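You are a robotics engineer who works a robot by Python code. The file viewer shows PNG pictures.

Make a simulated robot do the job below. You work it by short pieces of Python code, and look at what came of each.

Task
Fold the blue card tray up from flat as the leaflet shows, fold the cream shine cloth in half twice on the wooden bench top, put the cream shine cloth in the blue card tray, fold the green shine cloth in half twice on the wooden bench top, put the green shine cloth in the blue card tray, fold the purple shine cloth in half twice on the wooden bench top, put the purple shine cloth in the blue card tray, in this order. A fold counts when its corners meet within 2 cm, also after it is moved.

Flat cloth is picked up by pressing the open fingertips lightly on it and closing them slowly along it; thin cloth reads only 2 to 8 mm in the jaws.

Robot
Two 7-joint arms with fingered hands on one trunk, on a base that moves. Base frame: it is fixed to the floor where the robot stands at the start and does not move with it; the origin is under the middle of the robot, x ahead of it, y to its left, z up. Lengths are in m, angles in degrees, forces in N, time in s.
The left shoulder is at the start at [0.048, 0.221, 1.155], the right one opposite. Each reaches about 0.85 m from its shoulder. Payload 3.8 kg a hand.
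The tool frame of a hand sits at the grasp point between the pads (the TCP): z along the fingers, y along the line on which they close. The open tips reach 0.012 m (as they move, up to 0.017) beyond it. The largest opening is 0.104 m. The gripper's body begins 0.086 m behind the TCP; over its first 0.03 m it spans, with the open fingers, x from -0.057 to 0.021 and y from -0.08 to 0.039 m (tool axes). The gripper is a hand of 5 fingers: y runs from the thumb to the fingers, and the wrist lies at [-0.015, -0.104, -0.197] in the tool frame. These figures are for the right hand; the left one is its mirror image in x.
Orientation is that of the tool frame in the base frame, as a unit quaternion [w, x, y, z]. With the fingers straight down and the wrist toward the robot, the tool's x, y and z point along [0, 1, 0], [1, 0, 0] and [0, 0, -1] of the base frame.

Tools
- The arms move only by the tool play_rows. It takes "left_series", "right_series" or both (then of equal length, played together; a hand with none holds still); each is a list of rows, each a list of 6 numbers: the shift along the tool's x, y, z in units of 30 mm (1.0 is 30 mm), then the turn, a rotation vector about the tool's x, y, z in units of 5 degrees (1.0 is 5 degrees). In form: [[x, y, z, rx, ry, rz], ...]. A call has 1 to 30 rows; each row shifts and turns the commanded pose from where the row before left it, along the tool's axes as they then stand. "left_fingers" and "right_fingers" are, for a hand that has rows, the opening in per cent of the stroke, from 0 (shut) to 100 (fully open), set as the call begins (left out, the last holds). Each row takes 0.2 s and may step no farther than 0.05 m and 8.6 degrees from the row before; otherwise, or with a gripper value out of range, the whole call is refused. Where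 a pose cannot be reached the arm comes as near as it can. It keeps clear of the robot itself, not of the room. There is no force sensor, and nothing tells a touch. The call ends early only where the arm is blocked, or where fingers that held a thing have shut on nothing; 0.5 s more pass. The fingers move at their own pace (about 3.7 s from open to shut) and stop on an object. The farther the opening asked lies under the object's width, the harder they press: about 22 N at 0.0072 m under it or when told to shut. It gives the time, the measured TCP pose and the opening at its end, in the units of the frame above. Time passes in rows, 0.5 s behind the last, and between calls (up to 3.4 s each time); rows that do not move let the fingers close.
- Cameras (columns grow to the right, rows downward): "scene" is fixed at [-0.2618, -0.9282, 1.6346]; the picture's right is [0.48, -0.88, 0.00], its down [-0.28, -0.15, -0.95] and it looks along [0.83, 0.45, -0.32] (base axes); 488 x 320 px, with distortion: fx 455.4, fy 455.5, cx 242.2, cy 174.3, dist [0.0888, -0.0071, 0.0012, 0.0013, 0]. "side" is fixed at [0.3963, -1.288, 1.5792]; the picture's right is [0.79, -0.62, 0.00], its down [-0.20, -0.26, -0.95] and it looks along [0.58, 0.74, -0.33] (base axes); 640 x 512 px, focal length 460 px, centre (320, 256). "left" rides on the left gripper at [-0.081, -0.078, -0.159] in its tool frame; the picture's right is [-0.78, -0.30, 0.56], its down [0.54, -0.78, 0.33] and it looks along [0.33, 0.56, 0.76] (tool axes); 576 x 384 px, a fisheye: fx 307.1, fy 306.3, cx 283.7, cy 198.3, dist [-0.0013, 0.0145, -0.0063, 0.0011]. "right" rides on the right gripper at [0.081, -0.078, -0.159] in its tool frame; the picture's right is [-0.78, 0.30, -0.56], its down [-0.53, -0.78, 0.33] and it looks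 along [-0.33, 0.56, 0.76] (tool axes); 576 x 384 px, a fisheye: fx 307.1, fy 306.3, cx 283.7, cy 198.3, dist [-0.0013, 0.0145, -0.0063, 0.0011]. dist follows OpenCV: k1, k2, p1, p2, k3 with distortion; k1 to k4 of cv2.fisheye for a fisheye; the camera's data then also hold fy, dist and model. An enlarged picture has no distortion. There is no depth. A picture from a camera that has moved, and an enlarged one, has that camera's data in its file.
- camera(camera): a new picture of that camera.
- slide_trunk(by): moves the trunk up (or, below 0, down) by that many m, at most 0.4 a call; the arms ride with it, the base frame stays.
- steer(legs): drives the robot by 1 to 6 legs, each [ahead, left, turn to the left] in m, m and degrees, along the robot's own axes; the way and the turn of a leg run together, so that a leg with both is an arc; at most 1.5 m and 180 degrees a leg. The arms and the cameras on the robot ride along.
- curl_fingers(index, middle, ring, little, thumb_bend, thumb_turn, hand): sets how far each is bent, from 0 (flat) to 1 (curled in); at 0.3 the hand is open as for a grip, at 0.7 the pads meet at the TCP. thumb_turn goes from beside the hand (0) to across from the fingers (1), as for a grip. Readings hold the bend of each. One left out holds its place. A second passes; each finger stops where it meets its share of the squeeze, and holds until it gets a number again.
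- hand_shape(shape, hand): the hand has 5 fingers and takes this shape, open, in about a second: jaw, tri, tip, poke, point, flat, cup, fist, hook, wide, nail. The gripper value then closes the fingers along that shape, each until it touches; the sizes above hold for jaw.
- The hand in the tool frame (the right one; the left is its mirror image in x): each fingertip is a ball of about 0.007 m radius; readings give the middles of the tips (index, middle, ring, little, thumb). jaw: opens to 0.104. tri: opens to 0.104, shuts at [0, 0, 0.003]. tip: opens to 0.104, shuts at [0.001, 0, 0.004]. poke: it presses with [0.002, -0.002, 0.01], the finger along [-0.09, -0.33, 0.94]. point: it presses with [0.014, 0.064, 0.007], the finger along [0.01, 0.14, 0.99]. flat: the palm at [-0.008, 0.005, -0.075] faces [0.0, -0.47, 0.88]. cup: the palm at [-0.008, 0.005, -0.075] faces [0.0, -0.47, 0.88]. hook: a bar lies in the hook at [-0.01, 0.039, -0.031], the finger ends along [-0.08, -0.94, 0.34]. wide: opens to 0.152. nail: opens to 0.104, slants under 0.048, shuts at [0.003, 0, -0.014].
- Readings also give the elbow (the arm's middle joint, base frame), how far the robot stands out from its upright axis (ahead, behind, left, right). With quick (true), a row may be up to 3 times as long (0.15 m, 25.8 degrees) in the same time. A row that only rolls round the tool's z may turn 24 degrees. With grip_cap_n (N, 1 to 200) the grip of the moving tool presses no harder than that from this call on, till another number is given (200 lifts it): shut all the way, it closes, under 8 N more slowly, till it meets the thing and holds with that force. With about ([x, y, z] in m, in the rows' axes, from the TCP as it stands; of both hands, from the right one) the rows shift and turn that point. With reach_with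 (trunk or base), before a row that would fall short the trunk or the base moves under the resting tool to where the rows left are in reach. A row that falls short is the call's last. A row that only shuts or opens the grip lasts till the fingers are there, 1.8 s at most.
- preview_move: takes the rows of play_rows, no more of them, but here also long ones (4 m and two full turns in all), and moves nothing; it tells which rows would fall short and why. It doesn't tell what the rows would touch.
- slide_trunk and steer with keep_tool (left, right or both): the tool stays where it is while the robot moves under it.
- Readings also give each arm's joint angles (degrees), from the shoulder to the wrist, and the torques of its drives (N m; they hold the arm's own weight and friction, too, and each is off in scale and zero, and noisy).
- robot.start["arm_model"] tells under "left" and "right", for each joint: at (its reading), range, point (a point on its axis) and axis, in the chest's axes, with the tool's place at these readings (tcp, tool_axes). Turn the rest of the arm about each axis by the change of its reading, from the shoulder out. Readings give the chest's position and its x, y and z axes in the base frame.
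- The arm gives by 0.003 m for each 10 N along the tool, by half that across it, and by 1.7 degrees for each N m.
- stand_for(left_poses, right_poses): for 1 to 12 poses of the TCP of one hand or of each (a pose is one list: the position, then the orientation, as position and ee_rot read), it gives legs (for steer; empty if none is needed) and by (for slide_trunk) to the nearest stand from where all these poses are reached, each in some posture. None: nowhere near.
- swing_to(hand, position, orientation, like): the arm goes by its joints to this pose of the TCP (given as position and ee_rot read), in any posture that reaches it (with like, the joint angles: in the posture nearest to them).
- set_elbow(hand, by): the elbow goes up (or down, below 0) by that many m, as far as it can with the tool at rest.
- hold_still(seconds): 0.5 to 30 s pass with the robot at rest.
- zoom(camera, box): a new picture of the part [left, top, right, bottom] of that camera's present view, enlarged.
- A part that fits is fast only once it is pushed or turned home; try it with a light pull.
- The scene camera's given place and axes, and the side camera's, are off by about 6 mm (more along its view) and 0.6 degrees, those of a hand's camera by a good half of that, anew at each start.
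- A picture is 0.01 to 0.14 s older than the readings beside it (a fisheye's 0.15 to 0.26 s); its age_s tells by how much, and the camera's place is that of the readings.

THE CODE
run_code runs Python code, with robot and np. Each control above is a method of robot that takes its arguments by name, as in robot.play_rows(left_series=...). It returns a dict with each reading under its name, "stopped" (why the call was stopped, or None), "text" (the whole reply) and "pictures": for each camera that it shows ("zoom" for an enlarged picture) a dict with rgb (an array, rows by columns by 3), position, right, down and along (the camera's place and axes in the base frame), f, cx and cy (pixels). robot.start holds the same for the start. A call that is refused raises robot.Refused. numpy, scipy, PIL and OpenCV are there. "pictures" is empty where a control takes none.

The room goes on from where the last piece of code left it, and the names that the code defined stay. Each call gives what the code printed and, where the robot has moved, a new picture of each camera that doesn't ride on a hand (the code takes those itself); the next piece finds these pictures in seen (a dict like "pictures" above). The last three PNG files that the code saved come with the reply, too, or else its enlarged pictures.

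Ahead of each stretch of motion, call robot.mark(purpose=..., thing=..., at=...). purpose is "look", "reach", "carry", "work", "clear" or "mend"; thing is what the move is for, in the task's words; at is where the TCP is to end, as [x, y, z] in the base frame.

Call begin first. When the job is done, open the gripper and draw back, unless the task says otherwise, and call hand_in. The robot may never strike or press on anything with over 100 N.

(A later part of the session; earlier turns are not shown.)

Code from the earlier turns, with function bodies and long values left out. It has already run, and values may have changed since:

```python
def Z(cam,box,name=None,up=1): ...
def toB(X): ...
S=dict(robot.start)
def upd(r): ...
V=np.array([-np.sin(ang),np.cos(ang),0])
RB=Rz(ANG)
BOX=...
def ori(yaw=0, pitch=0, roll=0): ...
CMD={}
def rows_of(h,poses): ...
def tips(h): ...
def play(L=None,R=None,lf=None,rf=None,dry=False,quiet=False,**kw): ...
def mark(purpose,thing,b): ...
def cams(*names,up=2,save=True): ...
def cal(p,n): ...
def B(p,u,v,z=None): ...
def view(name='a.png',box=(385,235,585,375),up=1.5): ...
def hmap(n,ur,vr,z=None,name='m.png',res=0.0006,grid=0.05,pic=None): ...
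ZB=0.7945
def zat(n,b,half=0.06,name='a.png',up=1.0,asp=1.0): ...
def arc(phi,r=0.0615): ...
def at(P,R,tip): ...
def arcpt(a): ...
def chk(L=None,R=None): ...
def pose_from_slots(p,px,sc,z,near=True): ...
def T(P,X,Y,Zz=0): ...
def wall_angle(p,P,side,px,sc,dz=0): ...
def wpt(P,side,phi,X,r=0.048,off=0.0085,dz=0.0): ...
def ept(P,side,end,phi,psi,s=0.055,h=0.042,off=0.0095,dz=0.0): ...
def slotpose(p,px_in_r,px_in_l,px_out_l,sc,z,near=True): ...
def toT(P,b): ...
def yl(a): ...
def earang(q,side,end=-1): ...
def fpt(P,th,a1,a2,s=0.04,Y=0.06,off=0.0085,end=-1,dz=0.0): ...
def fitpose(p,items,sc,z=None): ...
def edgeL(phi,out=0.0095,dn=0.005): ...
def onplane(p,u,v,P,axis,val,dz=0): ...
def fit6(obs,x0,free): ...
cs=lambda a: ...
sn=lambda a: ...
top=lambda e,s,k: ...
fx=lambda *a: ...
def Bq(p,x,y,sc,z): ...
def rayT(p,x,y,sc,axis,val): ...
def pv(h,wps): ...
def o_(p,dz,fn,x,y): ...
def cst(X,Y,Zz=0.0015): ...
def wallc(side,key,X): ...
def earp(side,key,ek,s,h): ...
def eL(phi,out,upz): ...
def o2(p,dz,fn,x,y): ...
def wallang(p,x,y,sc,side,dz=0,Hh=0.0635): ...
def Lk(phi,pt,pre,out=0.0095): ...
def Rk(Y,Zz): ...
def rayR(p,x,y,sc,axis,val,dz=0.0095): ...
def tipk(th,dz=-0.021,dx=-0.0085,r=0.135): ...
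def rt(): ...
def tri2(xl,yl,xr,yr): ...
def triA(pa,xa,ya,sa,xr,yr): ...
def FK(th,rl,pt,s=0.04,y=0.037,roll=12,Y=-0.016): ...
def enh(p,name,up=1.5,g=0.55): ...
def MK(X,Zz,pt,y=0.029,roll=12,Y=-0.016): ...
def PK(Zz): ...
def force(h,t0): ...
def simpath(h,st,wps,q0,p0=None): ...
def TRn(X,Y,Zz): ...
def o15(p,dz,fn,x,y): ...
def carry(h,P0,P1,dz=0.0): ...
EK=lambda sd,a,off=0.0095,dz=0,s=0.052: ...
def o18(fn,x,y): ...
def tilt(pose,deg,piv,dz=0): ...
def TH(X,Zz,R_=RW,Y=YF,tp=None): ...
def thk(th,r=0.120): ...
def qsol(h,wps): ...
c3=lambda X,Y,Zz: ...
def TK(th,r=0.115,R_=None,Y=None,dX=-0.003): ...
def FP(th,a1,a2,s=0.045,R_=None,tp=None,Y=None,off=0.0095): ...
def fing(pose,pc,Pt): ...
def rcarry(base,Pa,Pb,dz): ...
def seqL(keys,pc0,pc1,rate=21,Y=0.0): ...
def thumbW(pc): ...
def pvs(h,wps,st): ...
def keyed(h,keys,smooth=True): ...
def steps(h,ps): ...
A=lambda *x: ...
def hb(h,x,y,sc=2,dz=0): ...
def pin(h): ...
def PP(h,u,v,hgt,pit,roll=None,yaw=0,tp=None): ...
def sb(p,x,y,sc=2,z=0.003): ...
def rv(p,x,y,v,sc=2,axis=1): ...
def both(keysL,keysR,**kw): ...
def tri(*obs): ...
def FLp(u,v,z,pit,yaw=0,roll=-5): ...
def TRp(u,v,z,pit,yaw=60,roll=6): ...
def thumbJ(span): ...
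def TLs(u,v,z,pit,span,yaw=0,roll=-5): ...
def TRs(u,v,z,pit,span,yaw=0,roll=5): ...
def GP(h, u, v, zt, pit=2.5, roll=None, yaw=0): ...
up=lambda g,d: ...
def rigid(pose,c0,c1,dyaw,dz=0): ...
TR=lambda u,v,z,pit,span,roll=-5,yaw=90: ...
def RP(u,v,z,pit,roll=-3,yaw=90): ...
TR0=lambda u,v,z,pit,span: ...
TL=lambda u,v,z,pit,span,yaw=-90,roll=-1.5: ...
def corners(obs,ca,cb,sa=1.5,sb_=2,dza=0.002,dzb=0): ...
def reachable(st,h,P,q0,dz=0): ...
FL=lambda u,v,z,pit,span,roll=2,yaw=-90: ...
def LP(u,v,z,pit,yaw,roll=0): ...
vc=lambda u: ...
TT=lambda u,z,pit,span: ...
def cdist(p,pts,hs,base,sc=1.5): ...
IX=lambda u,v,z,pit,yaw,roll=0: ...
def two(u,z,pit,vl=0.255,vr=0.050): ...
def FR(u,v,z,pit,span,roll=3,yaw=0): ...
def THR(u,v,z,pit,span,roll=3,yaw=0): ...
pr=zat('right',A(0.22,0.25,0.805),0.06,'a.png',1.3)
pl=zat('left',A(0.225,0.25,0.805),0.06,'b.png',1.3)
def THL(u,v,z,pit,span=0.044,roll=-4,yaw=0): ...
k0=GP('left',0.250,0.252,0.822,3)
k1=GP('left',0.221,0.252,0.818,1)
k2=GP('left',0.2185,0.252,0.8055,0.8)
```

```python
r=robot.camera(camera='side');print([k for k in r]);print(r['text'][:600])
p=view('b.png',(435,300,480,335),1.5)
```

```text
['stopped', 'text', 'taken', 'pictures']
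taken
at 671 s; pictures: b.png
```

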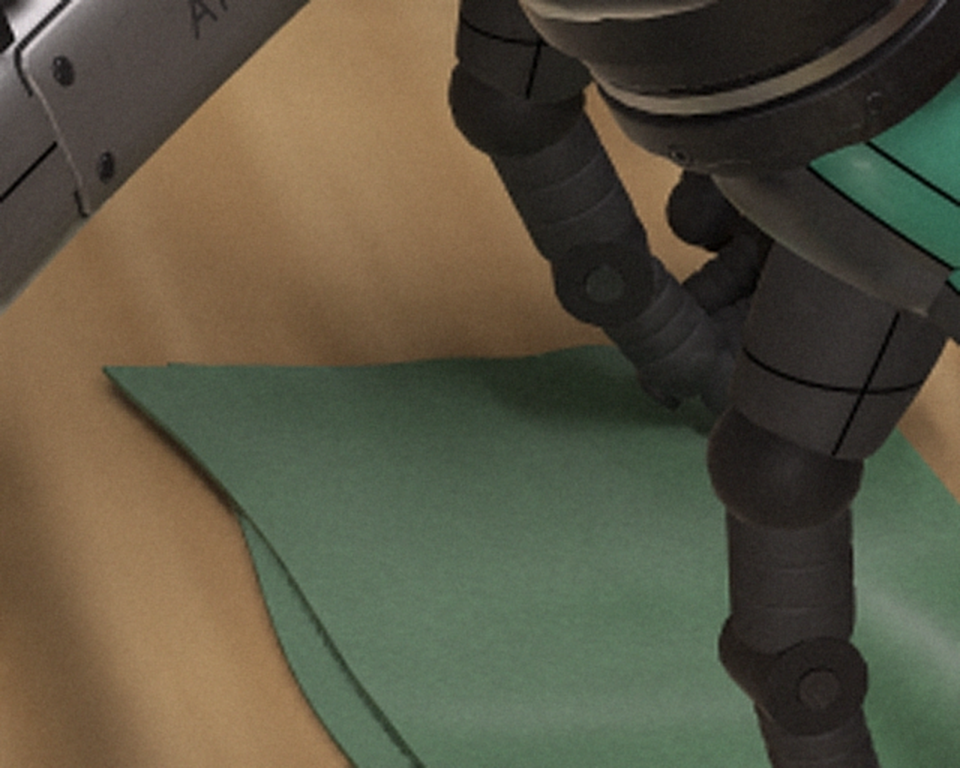

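```python
k0=GP('left',0.223,0.252,0.815,0.8);k2=GP('left',0.2195,0.252,0.803,1.5)
mark('work','green shine cloth',k2[0])
r=both([(2,k0)],None)
r=both([(3,GP('left',0.2195,0.252,0.814,1.5)),(7,k2)],None,lf=22)
print(tips('left').round(4),S['left_bend'])
p=view('a.png',(435,300,480,335),1.5)
```

```text
(np.float64(0.0049), np.float64(0.0))
 chk left err 0.0 (0.067, 'palm2', 'bench') [  7.  26. -18. 112.  11. -70.  34.] [-0.167  0.445  0.954]
 armarm (0.017, 'cam', 'cam')
STOPPED stopped in row 1 (left hand): the held thing left the tool; the commanded pose is now the measured one
left p [0.2259 0.252  0.8104] err mm [ 2.9  0.  -8.1] rot [ 0.1 -0.2  0.3] gap 0.0152 q [7.3, 25.6, -18.7, 110.3, 9.8, -68.5, 34.5] elb [-0.167  0.442  0.953] (0.064, 'palm2', 'bench')
right p [0.217  0.0511 0.8476] err mm [ 0.4 -1.7  0.5] rot [-0.  -0.1  0.3] gap 0.0267 q [36.7, 19.4, -50.9, 99.5, 15.5, -80.0, 47.6] elb [-0.105 -0.202  0.991] (0.102, 'palm2', 'bench')
(np.float64(0.0041), np.float64(0.2))
 chk left err 0.0 (0.06, 'palm2', 'bench') [  6.  26. -19. 111.   9. -67.  35.] [-0.175  0.445  0.953]
 armarm (0.018, 'cam', 'cam')
left p [0.2195 0.2518 0.8099] err mm [ 0.  -0.2  3.4] rot [ 0.  -0.   0.3] gap 0.0333 q [5.8, 25.8, -18.5, 111.6, 9.3, -67.9, 34.9] elb [-0.174  0.444  0.953] (0.064, 'palm2', 'bench')
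[[0.2436 0.2458 0.8069]
 [0.2438 0.2632 0.8054]
 [0.2433 0.2797 0.8084]
 [0.2458 0.2955 0.819 ]
 [0.1947 0.2512 0.806 ]] [0.57, 0.57, 0.57, 0.57, 0.58, 1.0]
at 674 s; pictures: scene, side, a.png
```

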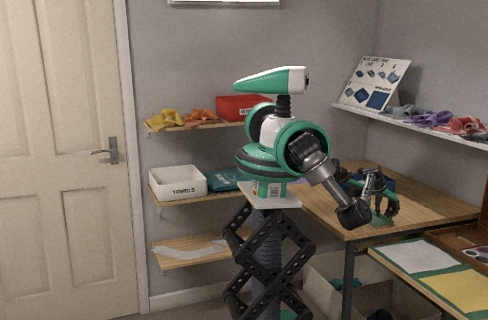

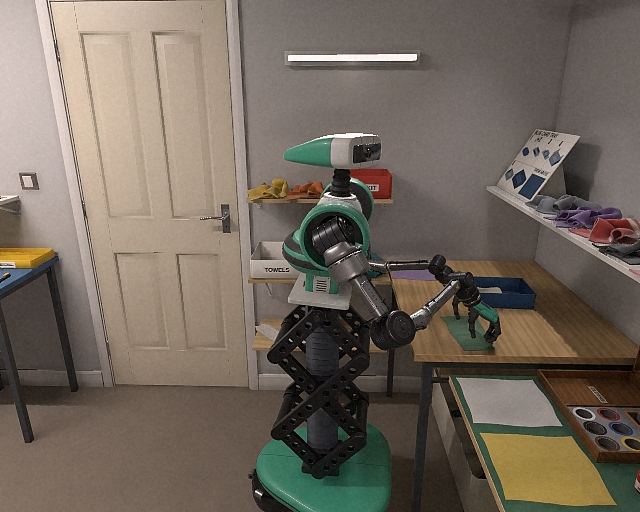

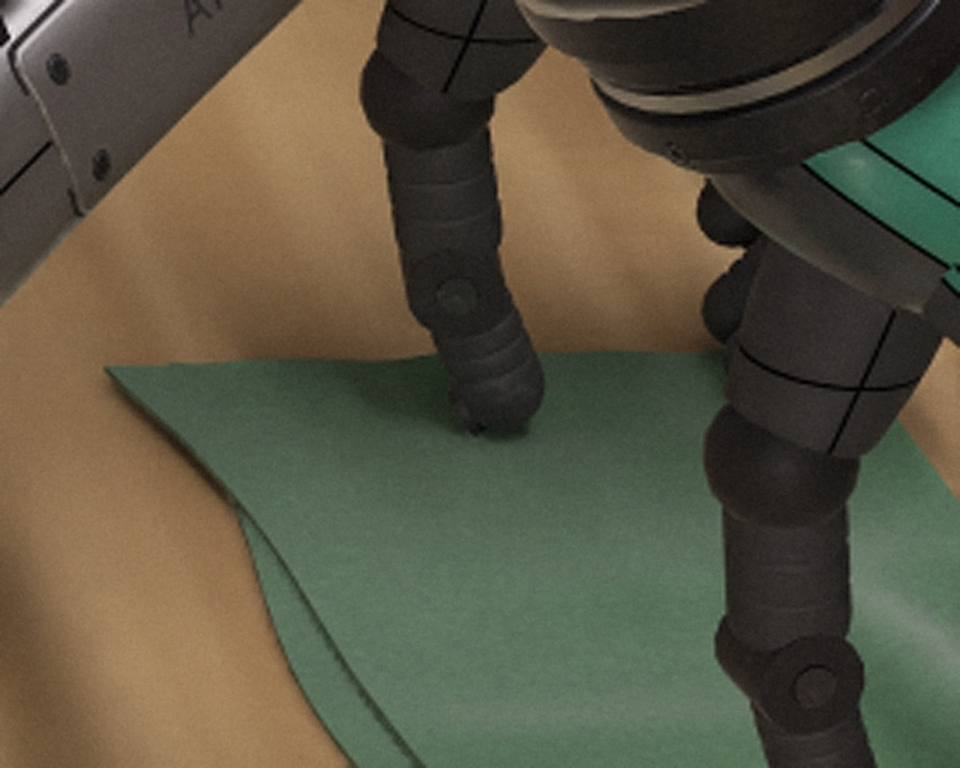

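```python
r=upd(robot.curl_fingers(thumb_bend=0.665,hand='left'))
print(tips('left').round(4),S['left_bend'])
p=view('a.png',(435,300,480,335),1.5)
hp=cams('left','right',up=1.5)
```

```text
[[0.2433 0.2456 0.8068]
 [0.2435 0.2629 0.8053]
 [0.243  0.2795 0.8082]
 [0.2455 0.2953 0.8188]
 [0.2038 0.2501 0.8061]] [0.57, 0.57, 0.57, 0.57, 0.65, 1.0]
at 675 s; pictures: scene, side, a.png, h.png
```

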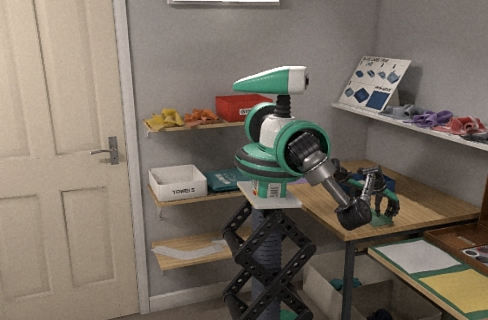

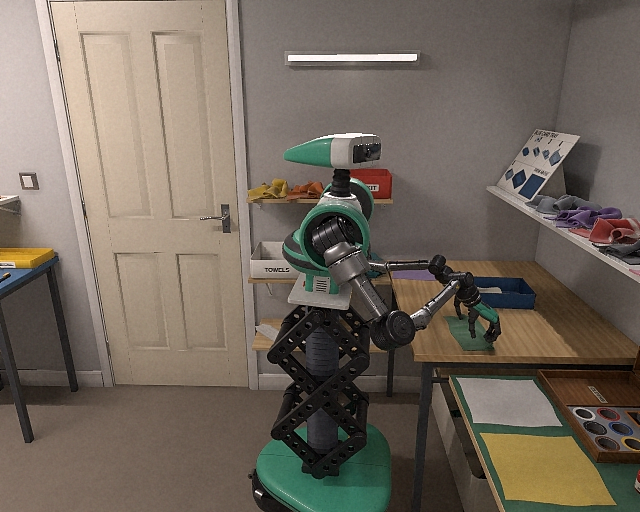

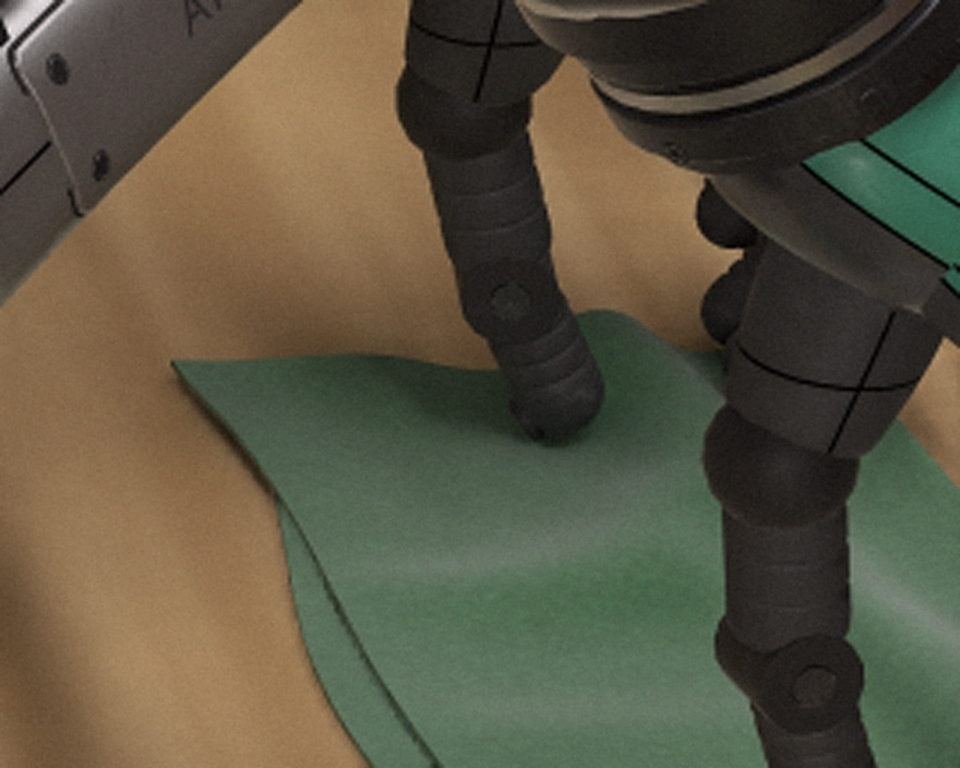

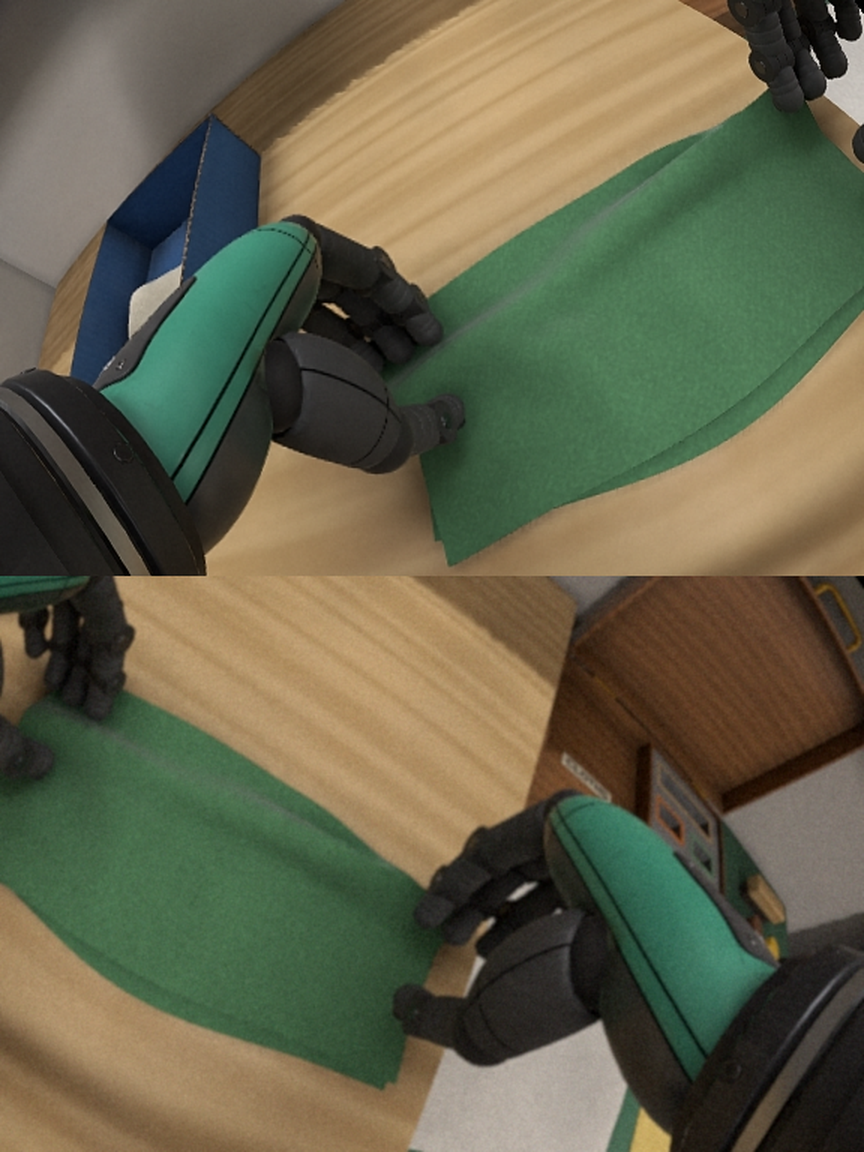

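```python
pl=zat('left',A(0.15,0.27,0.80),0.035,'a.png',1.3)
print(hb('left',450,566,1.5,0.002),hb('left',436,541,1.5))
pr=zat('right',A(0.165,0.03,0.80),0.035,'b.png',1.3)
```

```text
[0.1445 0.2721 0.7995] [0.1568 0.2757 0.7975]
at 675 s; pictures: a.png, b.png
```

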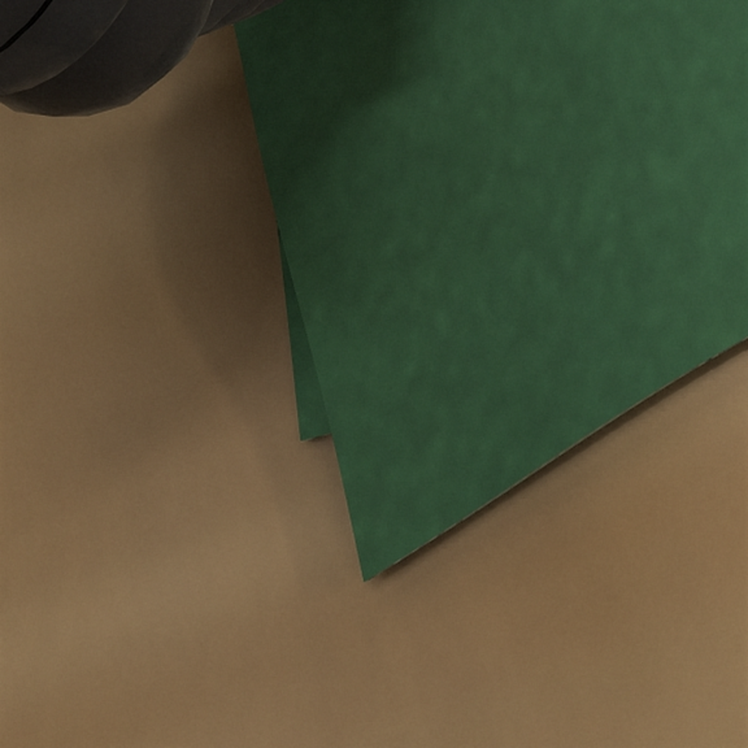

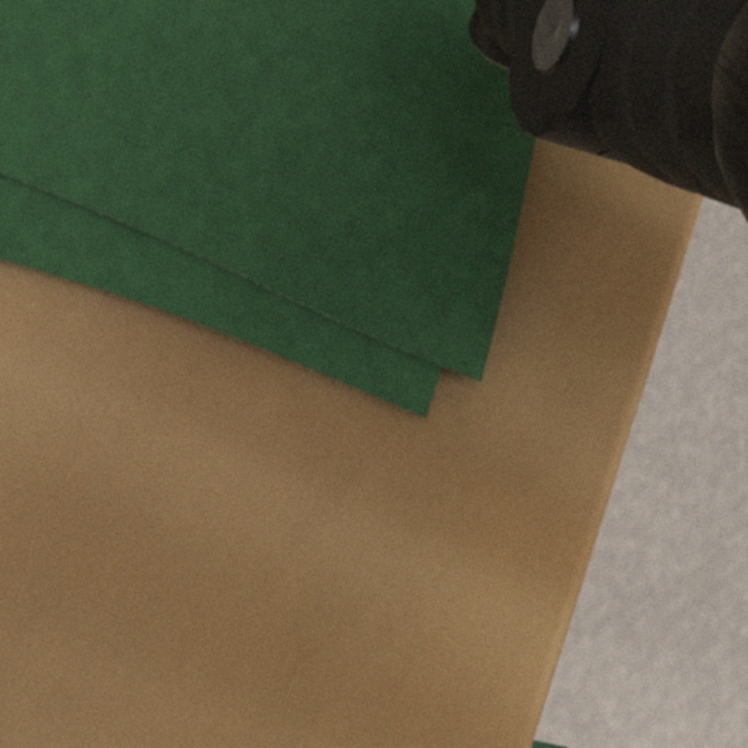

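```python
import linecache
c=CMD['left']
th=tips('left')[4]
lift1=THL(th[0]+0.001,0.251,0.8085,14,0.04,-5);lift2=THL(th[0],0.253,0.835,10,0.04,-5)
gl=GP('left',0.198,0.222,0.806,0.5,-1.5,-90)
gr=GP('right',0.207,0.055,0.806,1,0,92)
kL=[(3,lift1),(6,lift2),(13,(A(0.205,0.262,0.86),ori(-42,4,-3))),(21,up(gl,0.022))]
kR=[(4,up(CMD['right'],0.008)),(13,(A(0.207,0.035,0.865),ori(44,0,1))),(21,up(gr,0.024))]
Lp=keyed('left',kL);Rp=keyed('right',kR);print(steps('left',Lp),steps('right',Rp))
ok=chk(L=Lp,R=Rp)
print(robot.preview_move(left_series=rows_of('left',Lp),right_series=rows_of('right',Rp))['text'][:400])
```

```text
(np.float64(0.0102), np.float64(7.9)) (np.float64(0.0055), np.float64(7.5))
 chk left err 0.0 (0.062, 'palm2', 'bench') [ 32.  38. -34.  90.  79. -76. -60.] [-0.072  0.484  1.02 ]
 chk right err 0.0 (0.096, 'palm2', 'bench') [ 51.  22. -55.  75.  82. -73. -62.] [-0.058 -0.219  1.042]
 armarm (0.028, 'cam', 'cam')
every row is in reach
left fingertips at the last pose, as now bent (base frame): [[1.724, -0.438, 0.828], [1.737, -0.449, 0.828], [1.75, -0.46, 0.831], [1.761, -0.471, 0.843], [1.754, -0.412, 0.829]]
right fingertips at the last pose, as now bent (base frame): [[1.65, -0.537, 0.837], [1.664, -0.547, 0.837], [1.677, -0.558, 0.841], [1.69, -0.565, 0.853], [1.629, -0.572, 0.838]]
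at 675 s; pictures: scene, side
```

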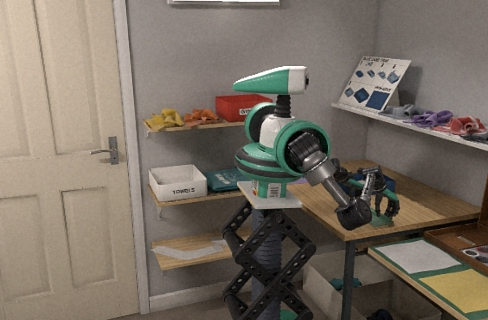

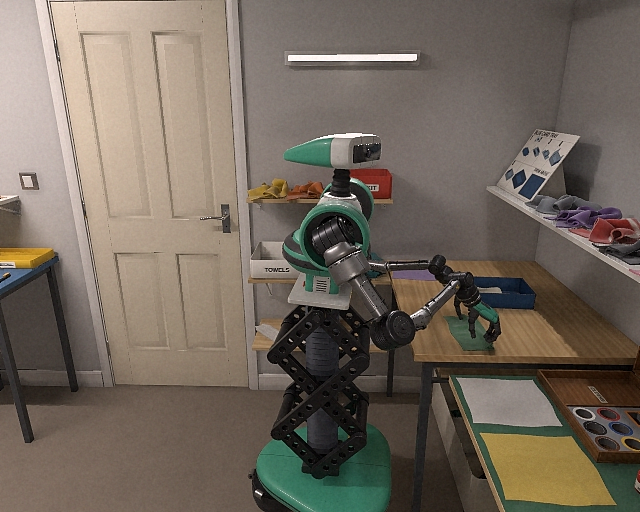

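```python
mark('reach','green shine cloth',kL[-1][1][0])
play(L=Lp[:5],R=Rp[:5],quiet=True)
play(L=Lp[5:],R=Rp[5:],lf=24,rf=19)
print(tips('left').round(4),tips('right').round(4))
hmap('right',(0.09,0.33),(-0.04,0.32),ZB+0.0115,'m3.png',0.0004,0.02)
hmap('left',(0.09,0.33),(-0.04,0.32),ZB+0.005,'m2.png',0.0004,0.02)
p=view('a.png',(430,300,505,360),1.5)
```

```text
left p [0.197  0.2213 0.8313] err mm [-1.  -0.7 -0.2] rot [-0.2  0.1 -0.2] gap 0.0356 q [31.6, 37.9, -33.3, 90.6, 78.5, -77.0, -60.2] elb [-0.073  0.483  1.017] (0.087, 'palm2', 'bench')
right p [0.2065 0.0547 0.8404] err mm [-0.5 -0.3 -0.3] rot [0.  0.1 0.1] gap 0.0182 q [50.5, 21.9, -53.9, 75.7, 80.6, -73.8, -62.2] elb [-0.06  -0.217  1.038] (0.096, 'palm2', 'bench')
[[0.1906 0.1963 0.8282]
 [0.2079 0.1962 0.8276]
 [0.2248 0.1954 0.8311]
 [0.2408 0.1936 0.8428]
 [0.1962 0.2468 0.8281]] [[0.2    0.0717 0.8365]
 [0.2178 0.0719 0.8363]
 [0.2346 0.0741 0.8411]
 [0.2477 0.0758 0.8527]
 [0.2078 0.0366 0.8366]]
at 680 s; pictures: scene, side, m3.png, m2.png, a.png
```

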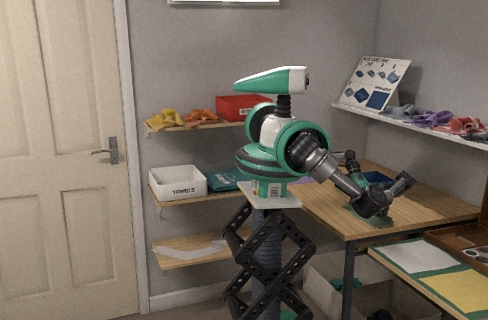

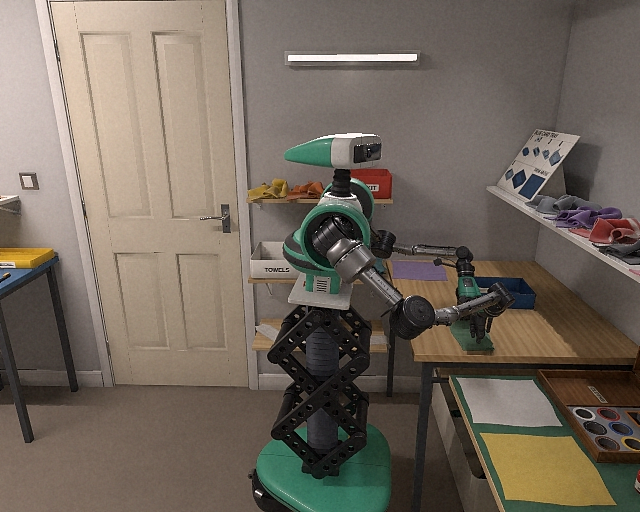

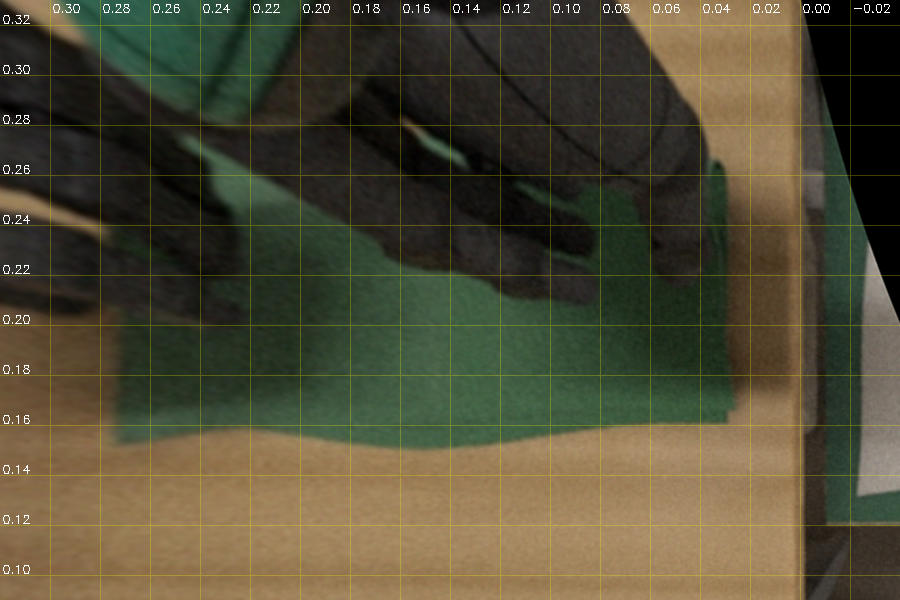

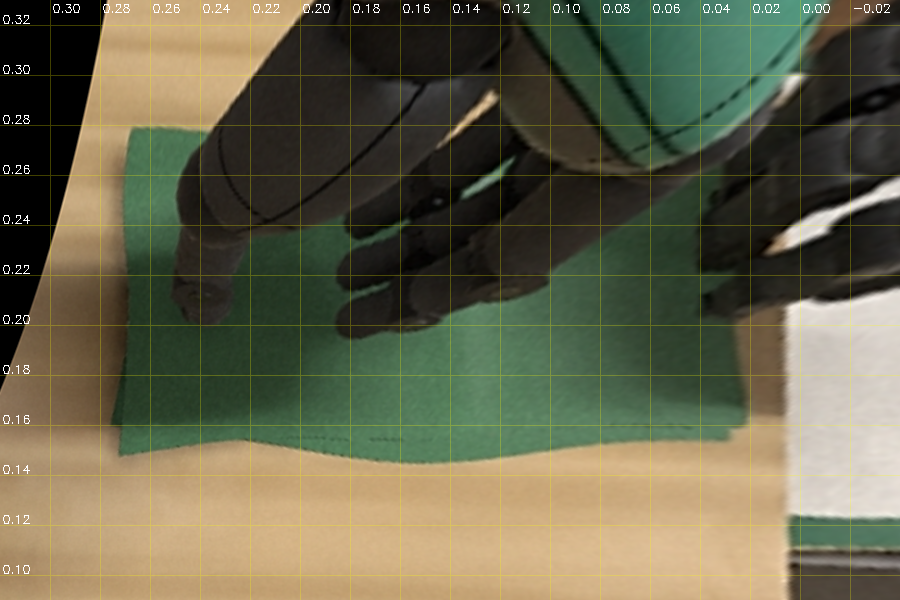

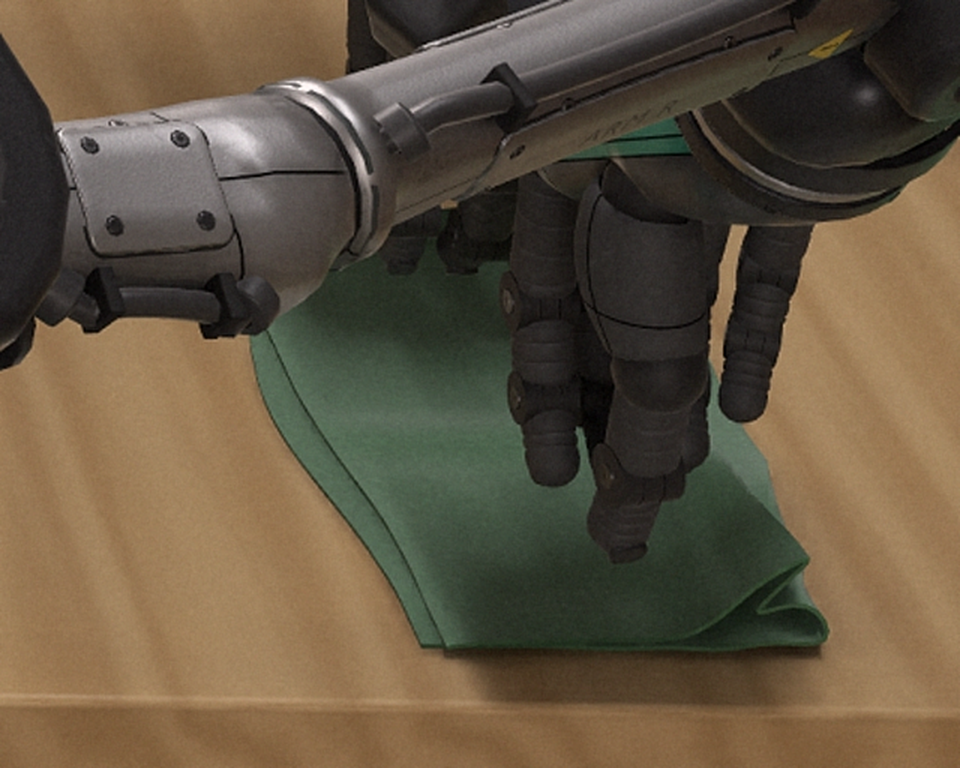

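```python
gl=GP('left',0.198,0.222,0.8048,0.5,-1.5,-90)
gr=GP('right',0.207,0.055,0.8048,-0.5,0,92)
gl3=rigid(gl,(0.207,0.028),(0.179,-0.029),-2,0.0);gr3=rigid(gr,(0.207,0.028),(0.179,-0.029),-2,0)
mark('carry','green shine cloth',gr3[0])
r=both([(5,gl),(6,gl),(16,gl3)],[(5,gr),(6,gr),(16,gr3)])
print(tips('left').round(4),tips('right').round(4))
hmap('right',(0.07,0.31),(-0.07,0.29),ZB+0.0115,'m3.png',0.0004,0.02)
hmap('left',(0.07,0.31),(-0.07,0.29),ZB+0.005,'m2.png',0.0004,0.02)
p=view('a.png',(430,305,505,368),1.5)
```

```text
(np.float64(0.0085), np.float64(0.3)) (np.float64(0.0089), np.float64(0.4))
 chk left err 0.0001 (0.063, 'palm2', 'bench') [ 31.  32. -38.  91.  73. -74. -57.] [-0.071  0.457  1.001]
 chk right err 0.0001 (0.071, 'palm2', 'bench') [ 45.  31. -52.  83.  81. -72. -63.] [-0.095 -0.259  1.032]
 armarm (0.077, 'palm2', 'palm2')
left p [0.1772 0.1659 0.8105] err mm [0.4 0.7 2.2] rot [ 0.  -0.3  0.1] gap 0.0373 q [31.1, 32.5, -37.9, 91.5, 72.8, -74.0, -56.9] elb [-0.071  0.458  1.001] (0.066, 'palm2', 'bench')
right p [ 0.1801 -0.0002  0.818 ] err mm [0.1 1.9 2.5] rot [ 0.1 -0.3  0. ] gap 0.0185 q [45.2, 31.9, -53.3, 83.8, 81.8, -71.1, -62.8] elb [-0.094 -0.261  1.034] (0.074, 'palm2', 'bench')
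[[0.1701 0.1411 0.8072]
 [0.1864 0.1407 0.8066]
 [0.2042 0.1392 0.8103]
 [0.2201 0.1369 0.8222]
 [0.1772 0.1914 0.8074]] [[ 0.1745  0.0169  0.8134]
 [ 0.192   0.0165  0.8135]
 [ 0.2089  0.0183  0.8184]
 [ 0.2219  0.0197  0.8301]
 [ 0.1807 -0.0184  0.8146]]
at 683 s; pictures: scene, side, m3.png, m2.png, a.png
```

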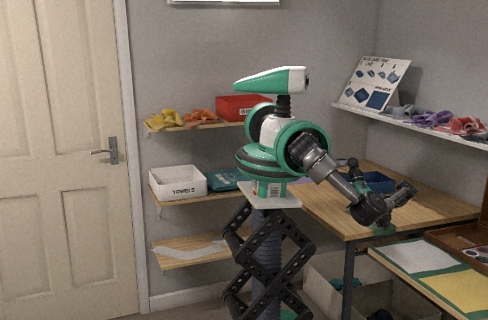

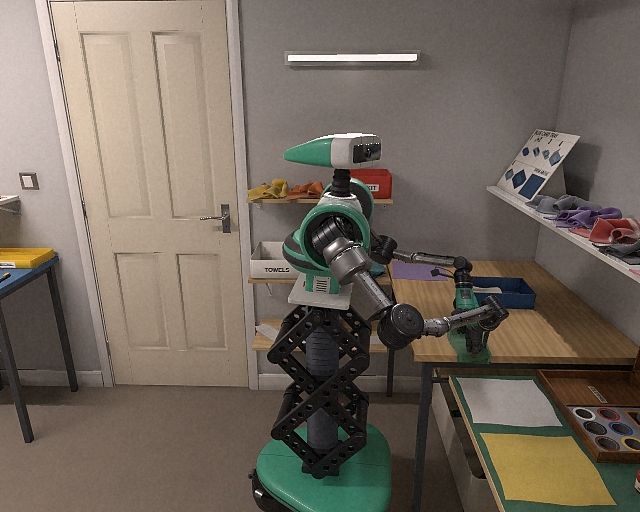

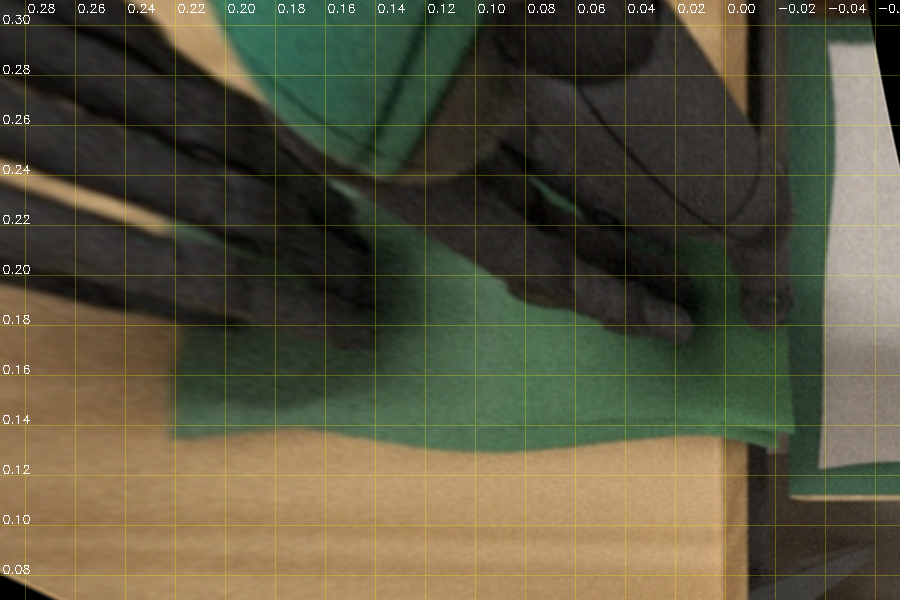

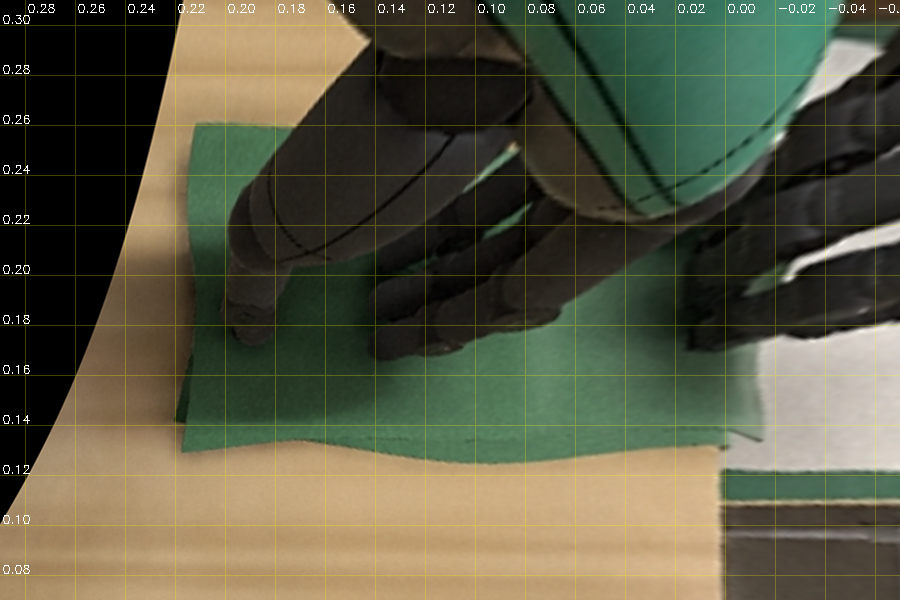

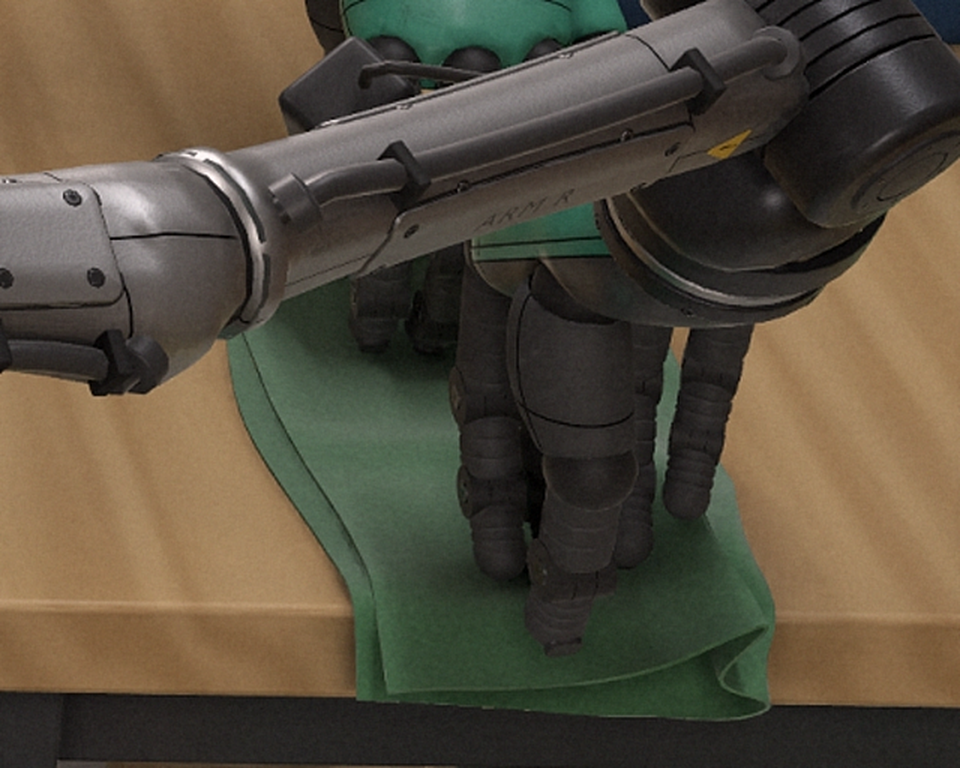

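```python
pc=cal(Z('scene',[362,212,407,242],'b.png',2),'scene')
p=view('a.png',(452,342,497,372),1.5)
pr=zat('right',A(0.16,-0.015,0.795),0.05,'c.png',1.3)
```

```text
at 683 s; pictures: b.png, a.png, c.png
```

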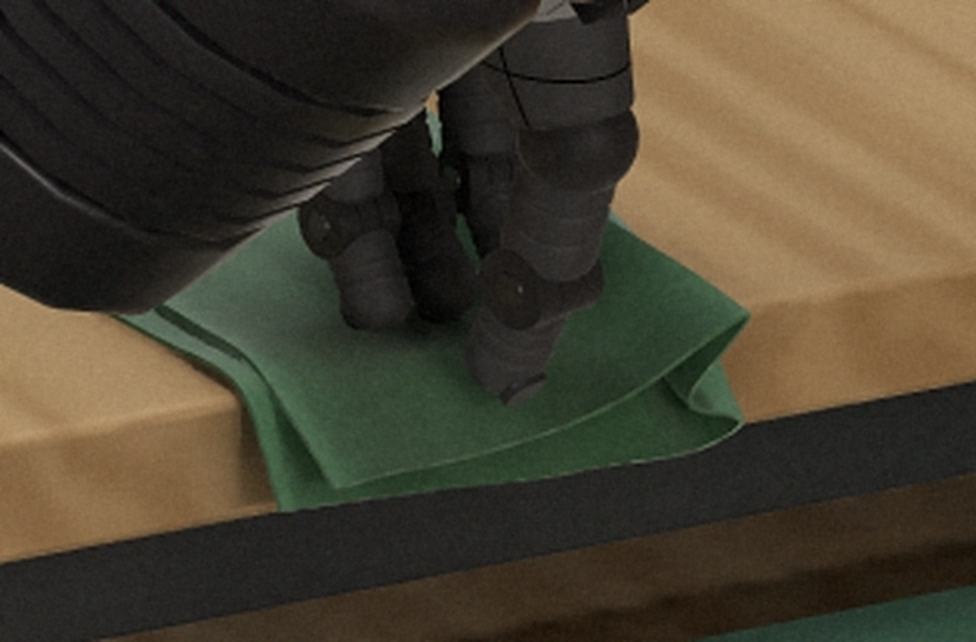

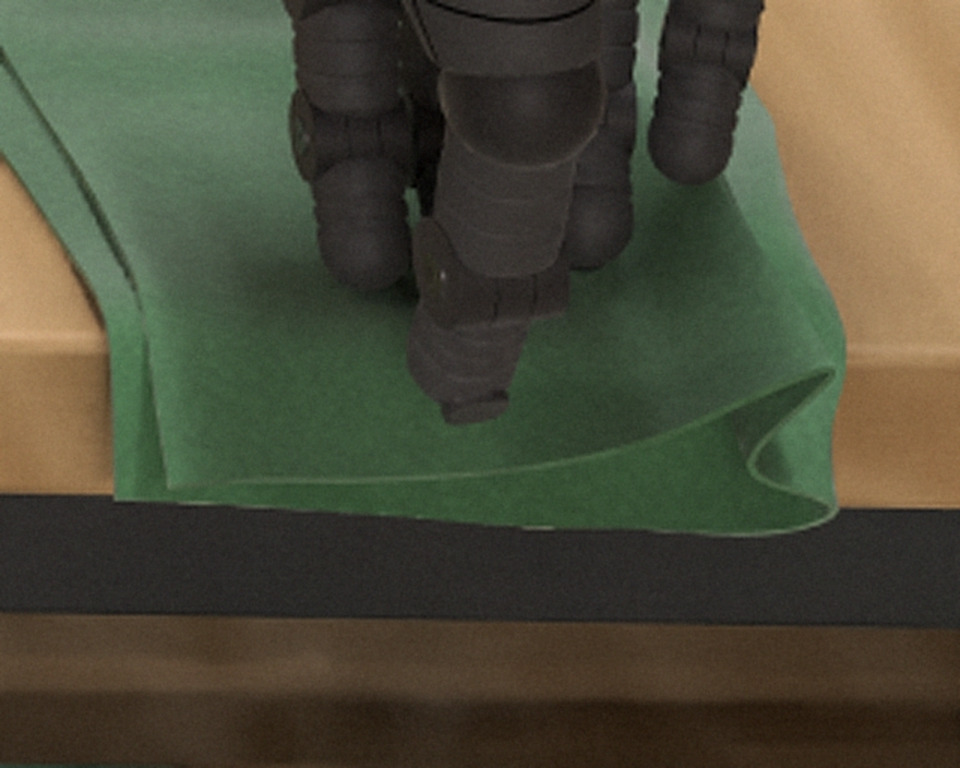

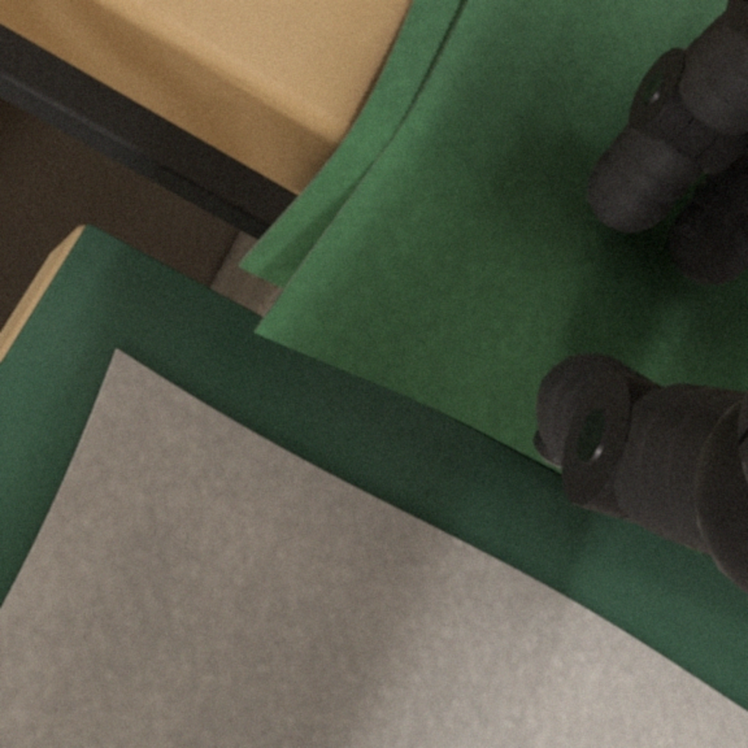

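```python
print('low corner',tri((p,115/1.5,499/1.5,0),(pc,280/2,510/2,0),(pr,239/1.3,266/1.3,0.007)))
print('top corner',tri((p,168/1.5,487/1.5,0),(pc,333/2,488/2,0),(pr,255/1.3,333/1.3,0.007)))
print('ridge',tri((p,835/1.5,370/1.5,0),(pc,748/2,315/2,0)),'tip',tri((p,836/1.5,512/1.5,0),(pc,743/2,420/2,0)))
def onplane_u(cam,x,y,u):
    a=toB(cam['position']);d=B(cam,x,y,ZB-0.3)-a;return (a+d*(u-a[0])/d[0]).round(4)
print('side low edge',[onplane_u(p,x/1.5,y/1.5,0.18) for x,y in[(420,518),(450,521),(480,523),(510,525)]])
print('scene low edge',[onplane_u(pc,x/2,y/2,0.18) for x,y in[(440,493),(470,489),(500,485),(530,481)]])
print('edge',onplane_u(p,108/1.5,345/1.5,0.135), B(p,60/1.5,342/1.5,ZB), BOX)
```

```text
low corner [ 0.1334 -0.0145  0.78  ]
top corner [ 0.138  -0.0244  0.7884]
ridge [ 0.2303 -0.0281  0.8122] tip [ 0.2339 -0.0261  0.7874]
side low edge [array([ 0.18  , -0.0061,  0.7722]), array([ 0.18  , -0.0196,  0.7801]), array([ 0.18  , -0.0327,  0.788 ]), array([ 0.18  , -0.0456,  0.7958])]
scene low edge [array([ 0.18  , -0.0034,  0.771 ]), array([ 0.18  , -0.0124,  0.7759]), array([ 0.18  , -0.0212,  0.7807]), array([ 0.18  , -0.03  ,  0.7856])]
edge [0.135  0.0081 0.7926] [0.127  0.0055 0.7945] {'bench': ((0, 0, 0.72), (0.745, 0.925, 0.7945)), 'wallL': ((-2, 0.915, 0), (1, 1.2, 2.5)), 'wallB': ((0.75, -2, 0), (1, 1, 2.5)), 'mid': ((-0.66, 0.625, 0.77), (-0.01, 0.95, 0.8)), 'shirts': ((-0.38, 0.64, 0.8), (-0.02, 0.95, 0.836)), 'towel': ((-0.655, 0.65, 0.8), (-0.4, 0.95, 0.887)), 'upper': ((-0.665, 0.688, 1.14), (-0.01, 0.95, 1.27)), 'brk': ((-0.075, 0.78, 1.06), (-0.02, 0.95, 1.14)), 'shelf': ((0.465, -1, 1.14), (0.75, 0.95, 1.5)), 'side': ((np.float64(0.1041), -1.2, 0.5), (0.75, np.float64(0.0044), np.float64(0.7321)))}
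at 683 s; pictures: none, as the robot has not moved
```

```python
U=0.179
kR=[(3,TR(U,-0.037,0.826,6,0.045,-1,90)),(8,TR(U,-0.056,0.803,30,0.07,-4)),(12,TR(U,-0.046,0.775,44,0.07)),(16,TR(U,-0.013,0.7715,45,0.07))]
Rp=keyed('right',kR)
for i,(p_,R_) in enumerate(Rp):
    sp=min(0.07,0.033+0.028*0.2*(i+1))
    print(i,(p_+R_@[0,-sp/2,0.0025]).round(3),(p_+R_@[0.006,sp/2,0.004]).round(3),(p_+R_@[-0.011,sp/2,0.004]).round(3))
print(steps('right',Rp),chk(R=Rp),pv('right',Rp)[:80])
```

```text
0 [ 0.18  -0.024  0.818] [0.174 0.014 0.817] [0.191 0.014 0.817]
1 [ 0.179 -0.032  0.824] [0.173 0.012 0.825] [0.19  0.012 0.825]
2 [ 0.179 -0.038  0.826] [0.173 0.011 0.829] [0.19  0.011 0.83 ]
3 [ 0.179 -0.044  0.823] [0.173 0.011 0.831] [0.19  0.011 0.832]
4 [ 0.179 -0.049  0.819] [0.173 0.01  0.833] [0.19  0.01  0.834]
5 [ 0.179 -0.054  0.814] [0.173 0.01  0.835] [0.19  0.009 0.836]
6 [ 0.179 -0.056  0.808] [0.173 0.008 0.837] [0.19  0.008 0.838]
7 [ 0.179 -0.055  0.804] [0.173 0.006 0.837] [0.19  0.006 0.838]
8 [ 0.179 -0.053  0.797] [0.173 0.006 0.835] [0.19  0.005 0.836]
9 [ 0.179 -0.051  0.788] [0.173 0.005 0.83 ] [0.19  0.004 0.831]
10 [ 0.179 -0.048  0.78 ] [0.173 0.005 0.826] [0.19  0.004 0.827]
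11 [ 0.179 -0.045  0.776] [0.173 0.006 0.823] [0.19  0.005 0.824]
12 [ 0.179 -0.039  0.774] [0.173 0.012 0.822] [0.19  0.011 0.823]
13 [ 0.179 -0.029  0.773] [0.173 0.022 0.821] [0.19  0.021 0.822]
14 [ 0.179 -0.018  0.772] [0.173 0.033 0.82 ] [0.19  0.032 0.822]
15 [ 0.179 -0.012  0.772] [0.173 0.039 0.82 ] [0.19  0.038 0.821]
Traceback (most recent call last):
  File "code14", line 17, in ik
    pp,RR,pts,axs=fkB(h,q,ch)
                  ~~~^^^^^^^^
  File "code14", line 12, in fkB
    c,C=ch if ch is not None else chest()
                                  ~~~~~^^
  File "code14", line 7, in chest
    return toB(S['chest position']),RB.T@np.array(S['chest axes']).T
           ~~~^^^^^^^^^^^^^^^^^^^^^
  File "code6", line 3, in toB
    d=np.array(X)-np.array([O[0],O[1],0]);return np.array([d@U,d@V,d[2]])
                                                           ~^~
ValueError: matmul: Input operand 1 does not have enough dimensions (has 0, gufunc core with signature (n?,k),(k,m?)->(n?,m?) requires 1)
at 683 s; pictures: none, as the robot has not moved
```

```python
U=RB[:,0].copy();print(U,V,U@V,np.cross(U,V),toB(S['right_position']),CMD['right'][0])
print(steps('right',Rp),chk(R=Rp),pv('right',Rp)[:80])
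```

```text
[ 0.7561 -0.6544 -0.    ] [0.6544 0.7561 0.    ] 7.583157916356912e-17 [ 0. -0.  1.] [ 0.1801 -0.0002  0.818 ] [ 0.1799 -0.002   0.8155]
 chk right err 0.0001 (0.048, 'palm2', 'bench') [  31.   23.  -33.   57.  120.  -77. -110.] [-0.129 -0.223  0.985]
 armarm (0.083, 'palm2', 'palm2')
(np.float64(0.0105), np.float64(5.5)) True every row is in reach | right fingertips at the last pose, as now bent (base fra
at 683 s; pictures: scene, side
```

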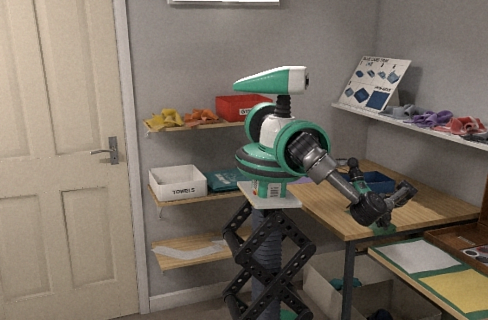

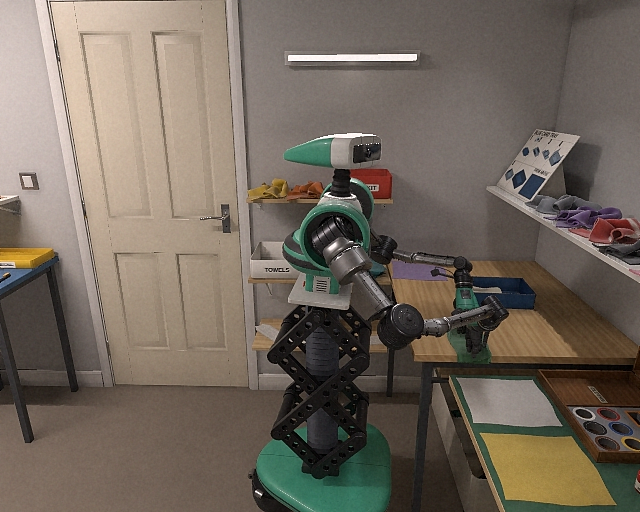

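```python
mark('reach','green shine cloth',Rp[-1][0])
r=play(R=Rp,rf=54)
print(tips('right').round(4))
pc=cal(Z('scene',[360,210,410,243],'a.png',2),'scene')
pr=zat('right',A(0.17,-0.01,0.79),0.06,'b.png',1.3)
```

```text
right p [0.1785 0.0106 0.7989] err mm [-0.3 -0.1  0.2] rot [-0.3  0.1  0.1] gap 0.0568 q [30.2, 22.5, -31.5, 57.4, 118.0, -77.8, -108.6] elb [-0.131 -0.222  0.982] (0.048, 'palm2', 'bench')
[[ 0.1729  0.0396  0.8213]
 [ 0.1899  0.039   0.8222]
 [ 0.2062  0.0346  0.8262]
 [ 0.2197  0.0265  0.8364]
 [ 0.1787 -0.0133  0.7717]]
at 687 s; pictures: scene, side, a.png, b.png
```

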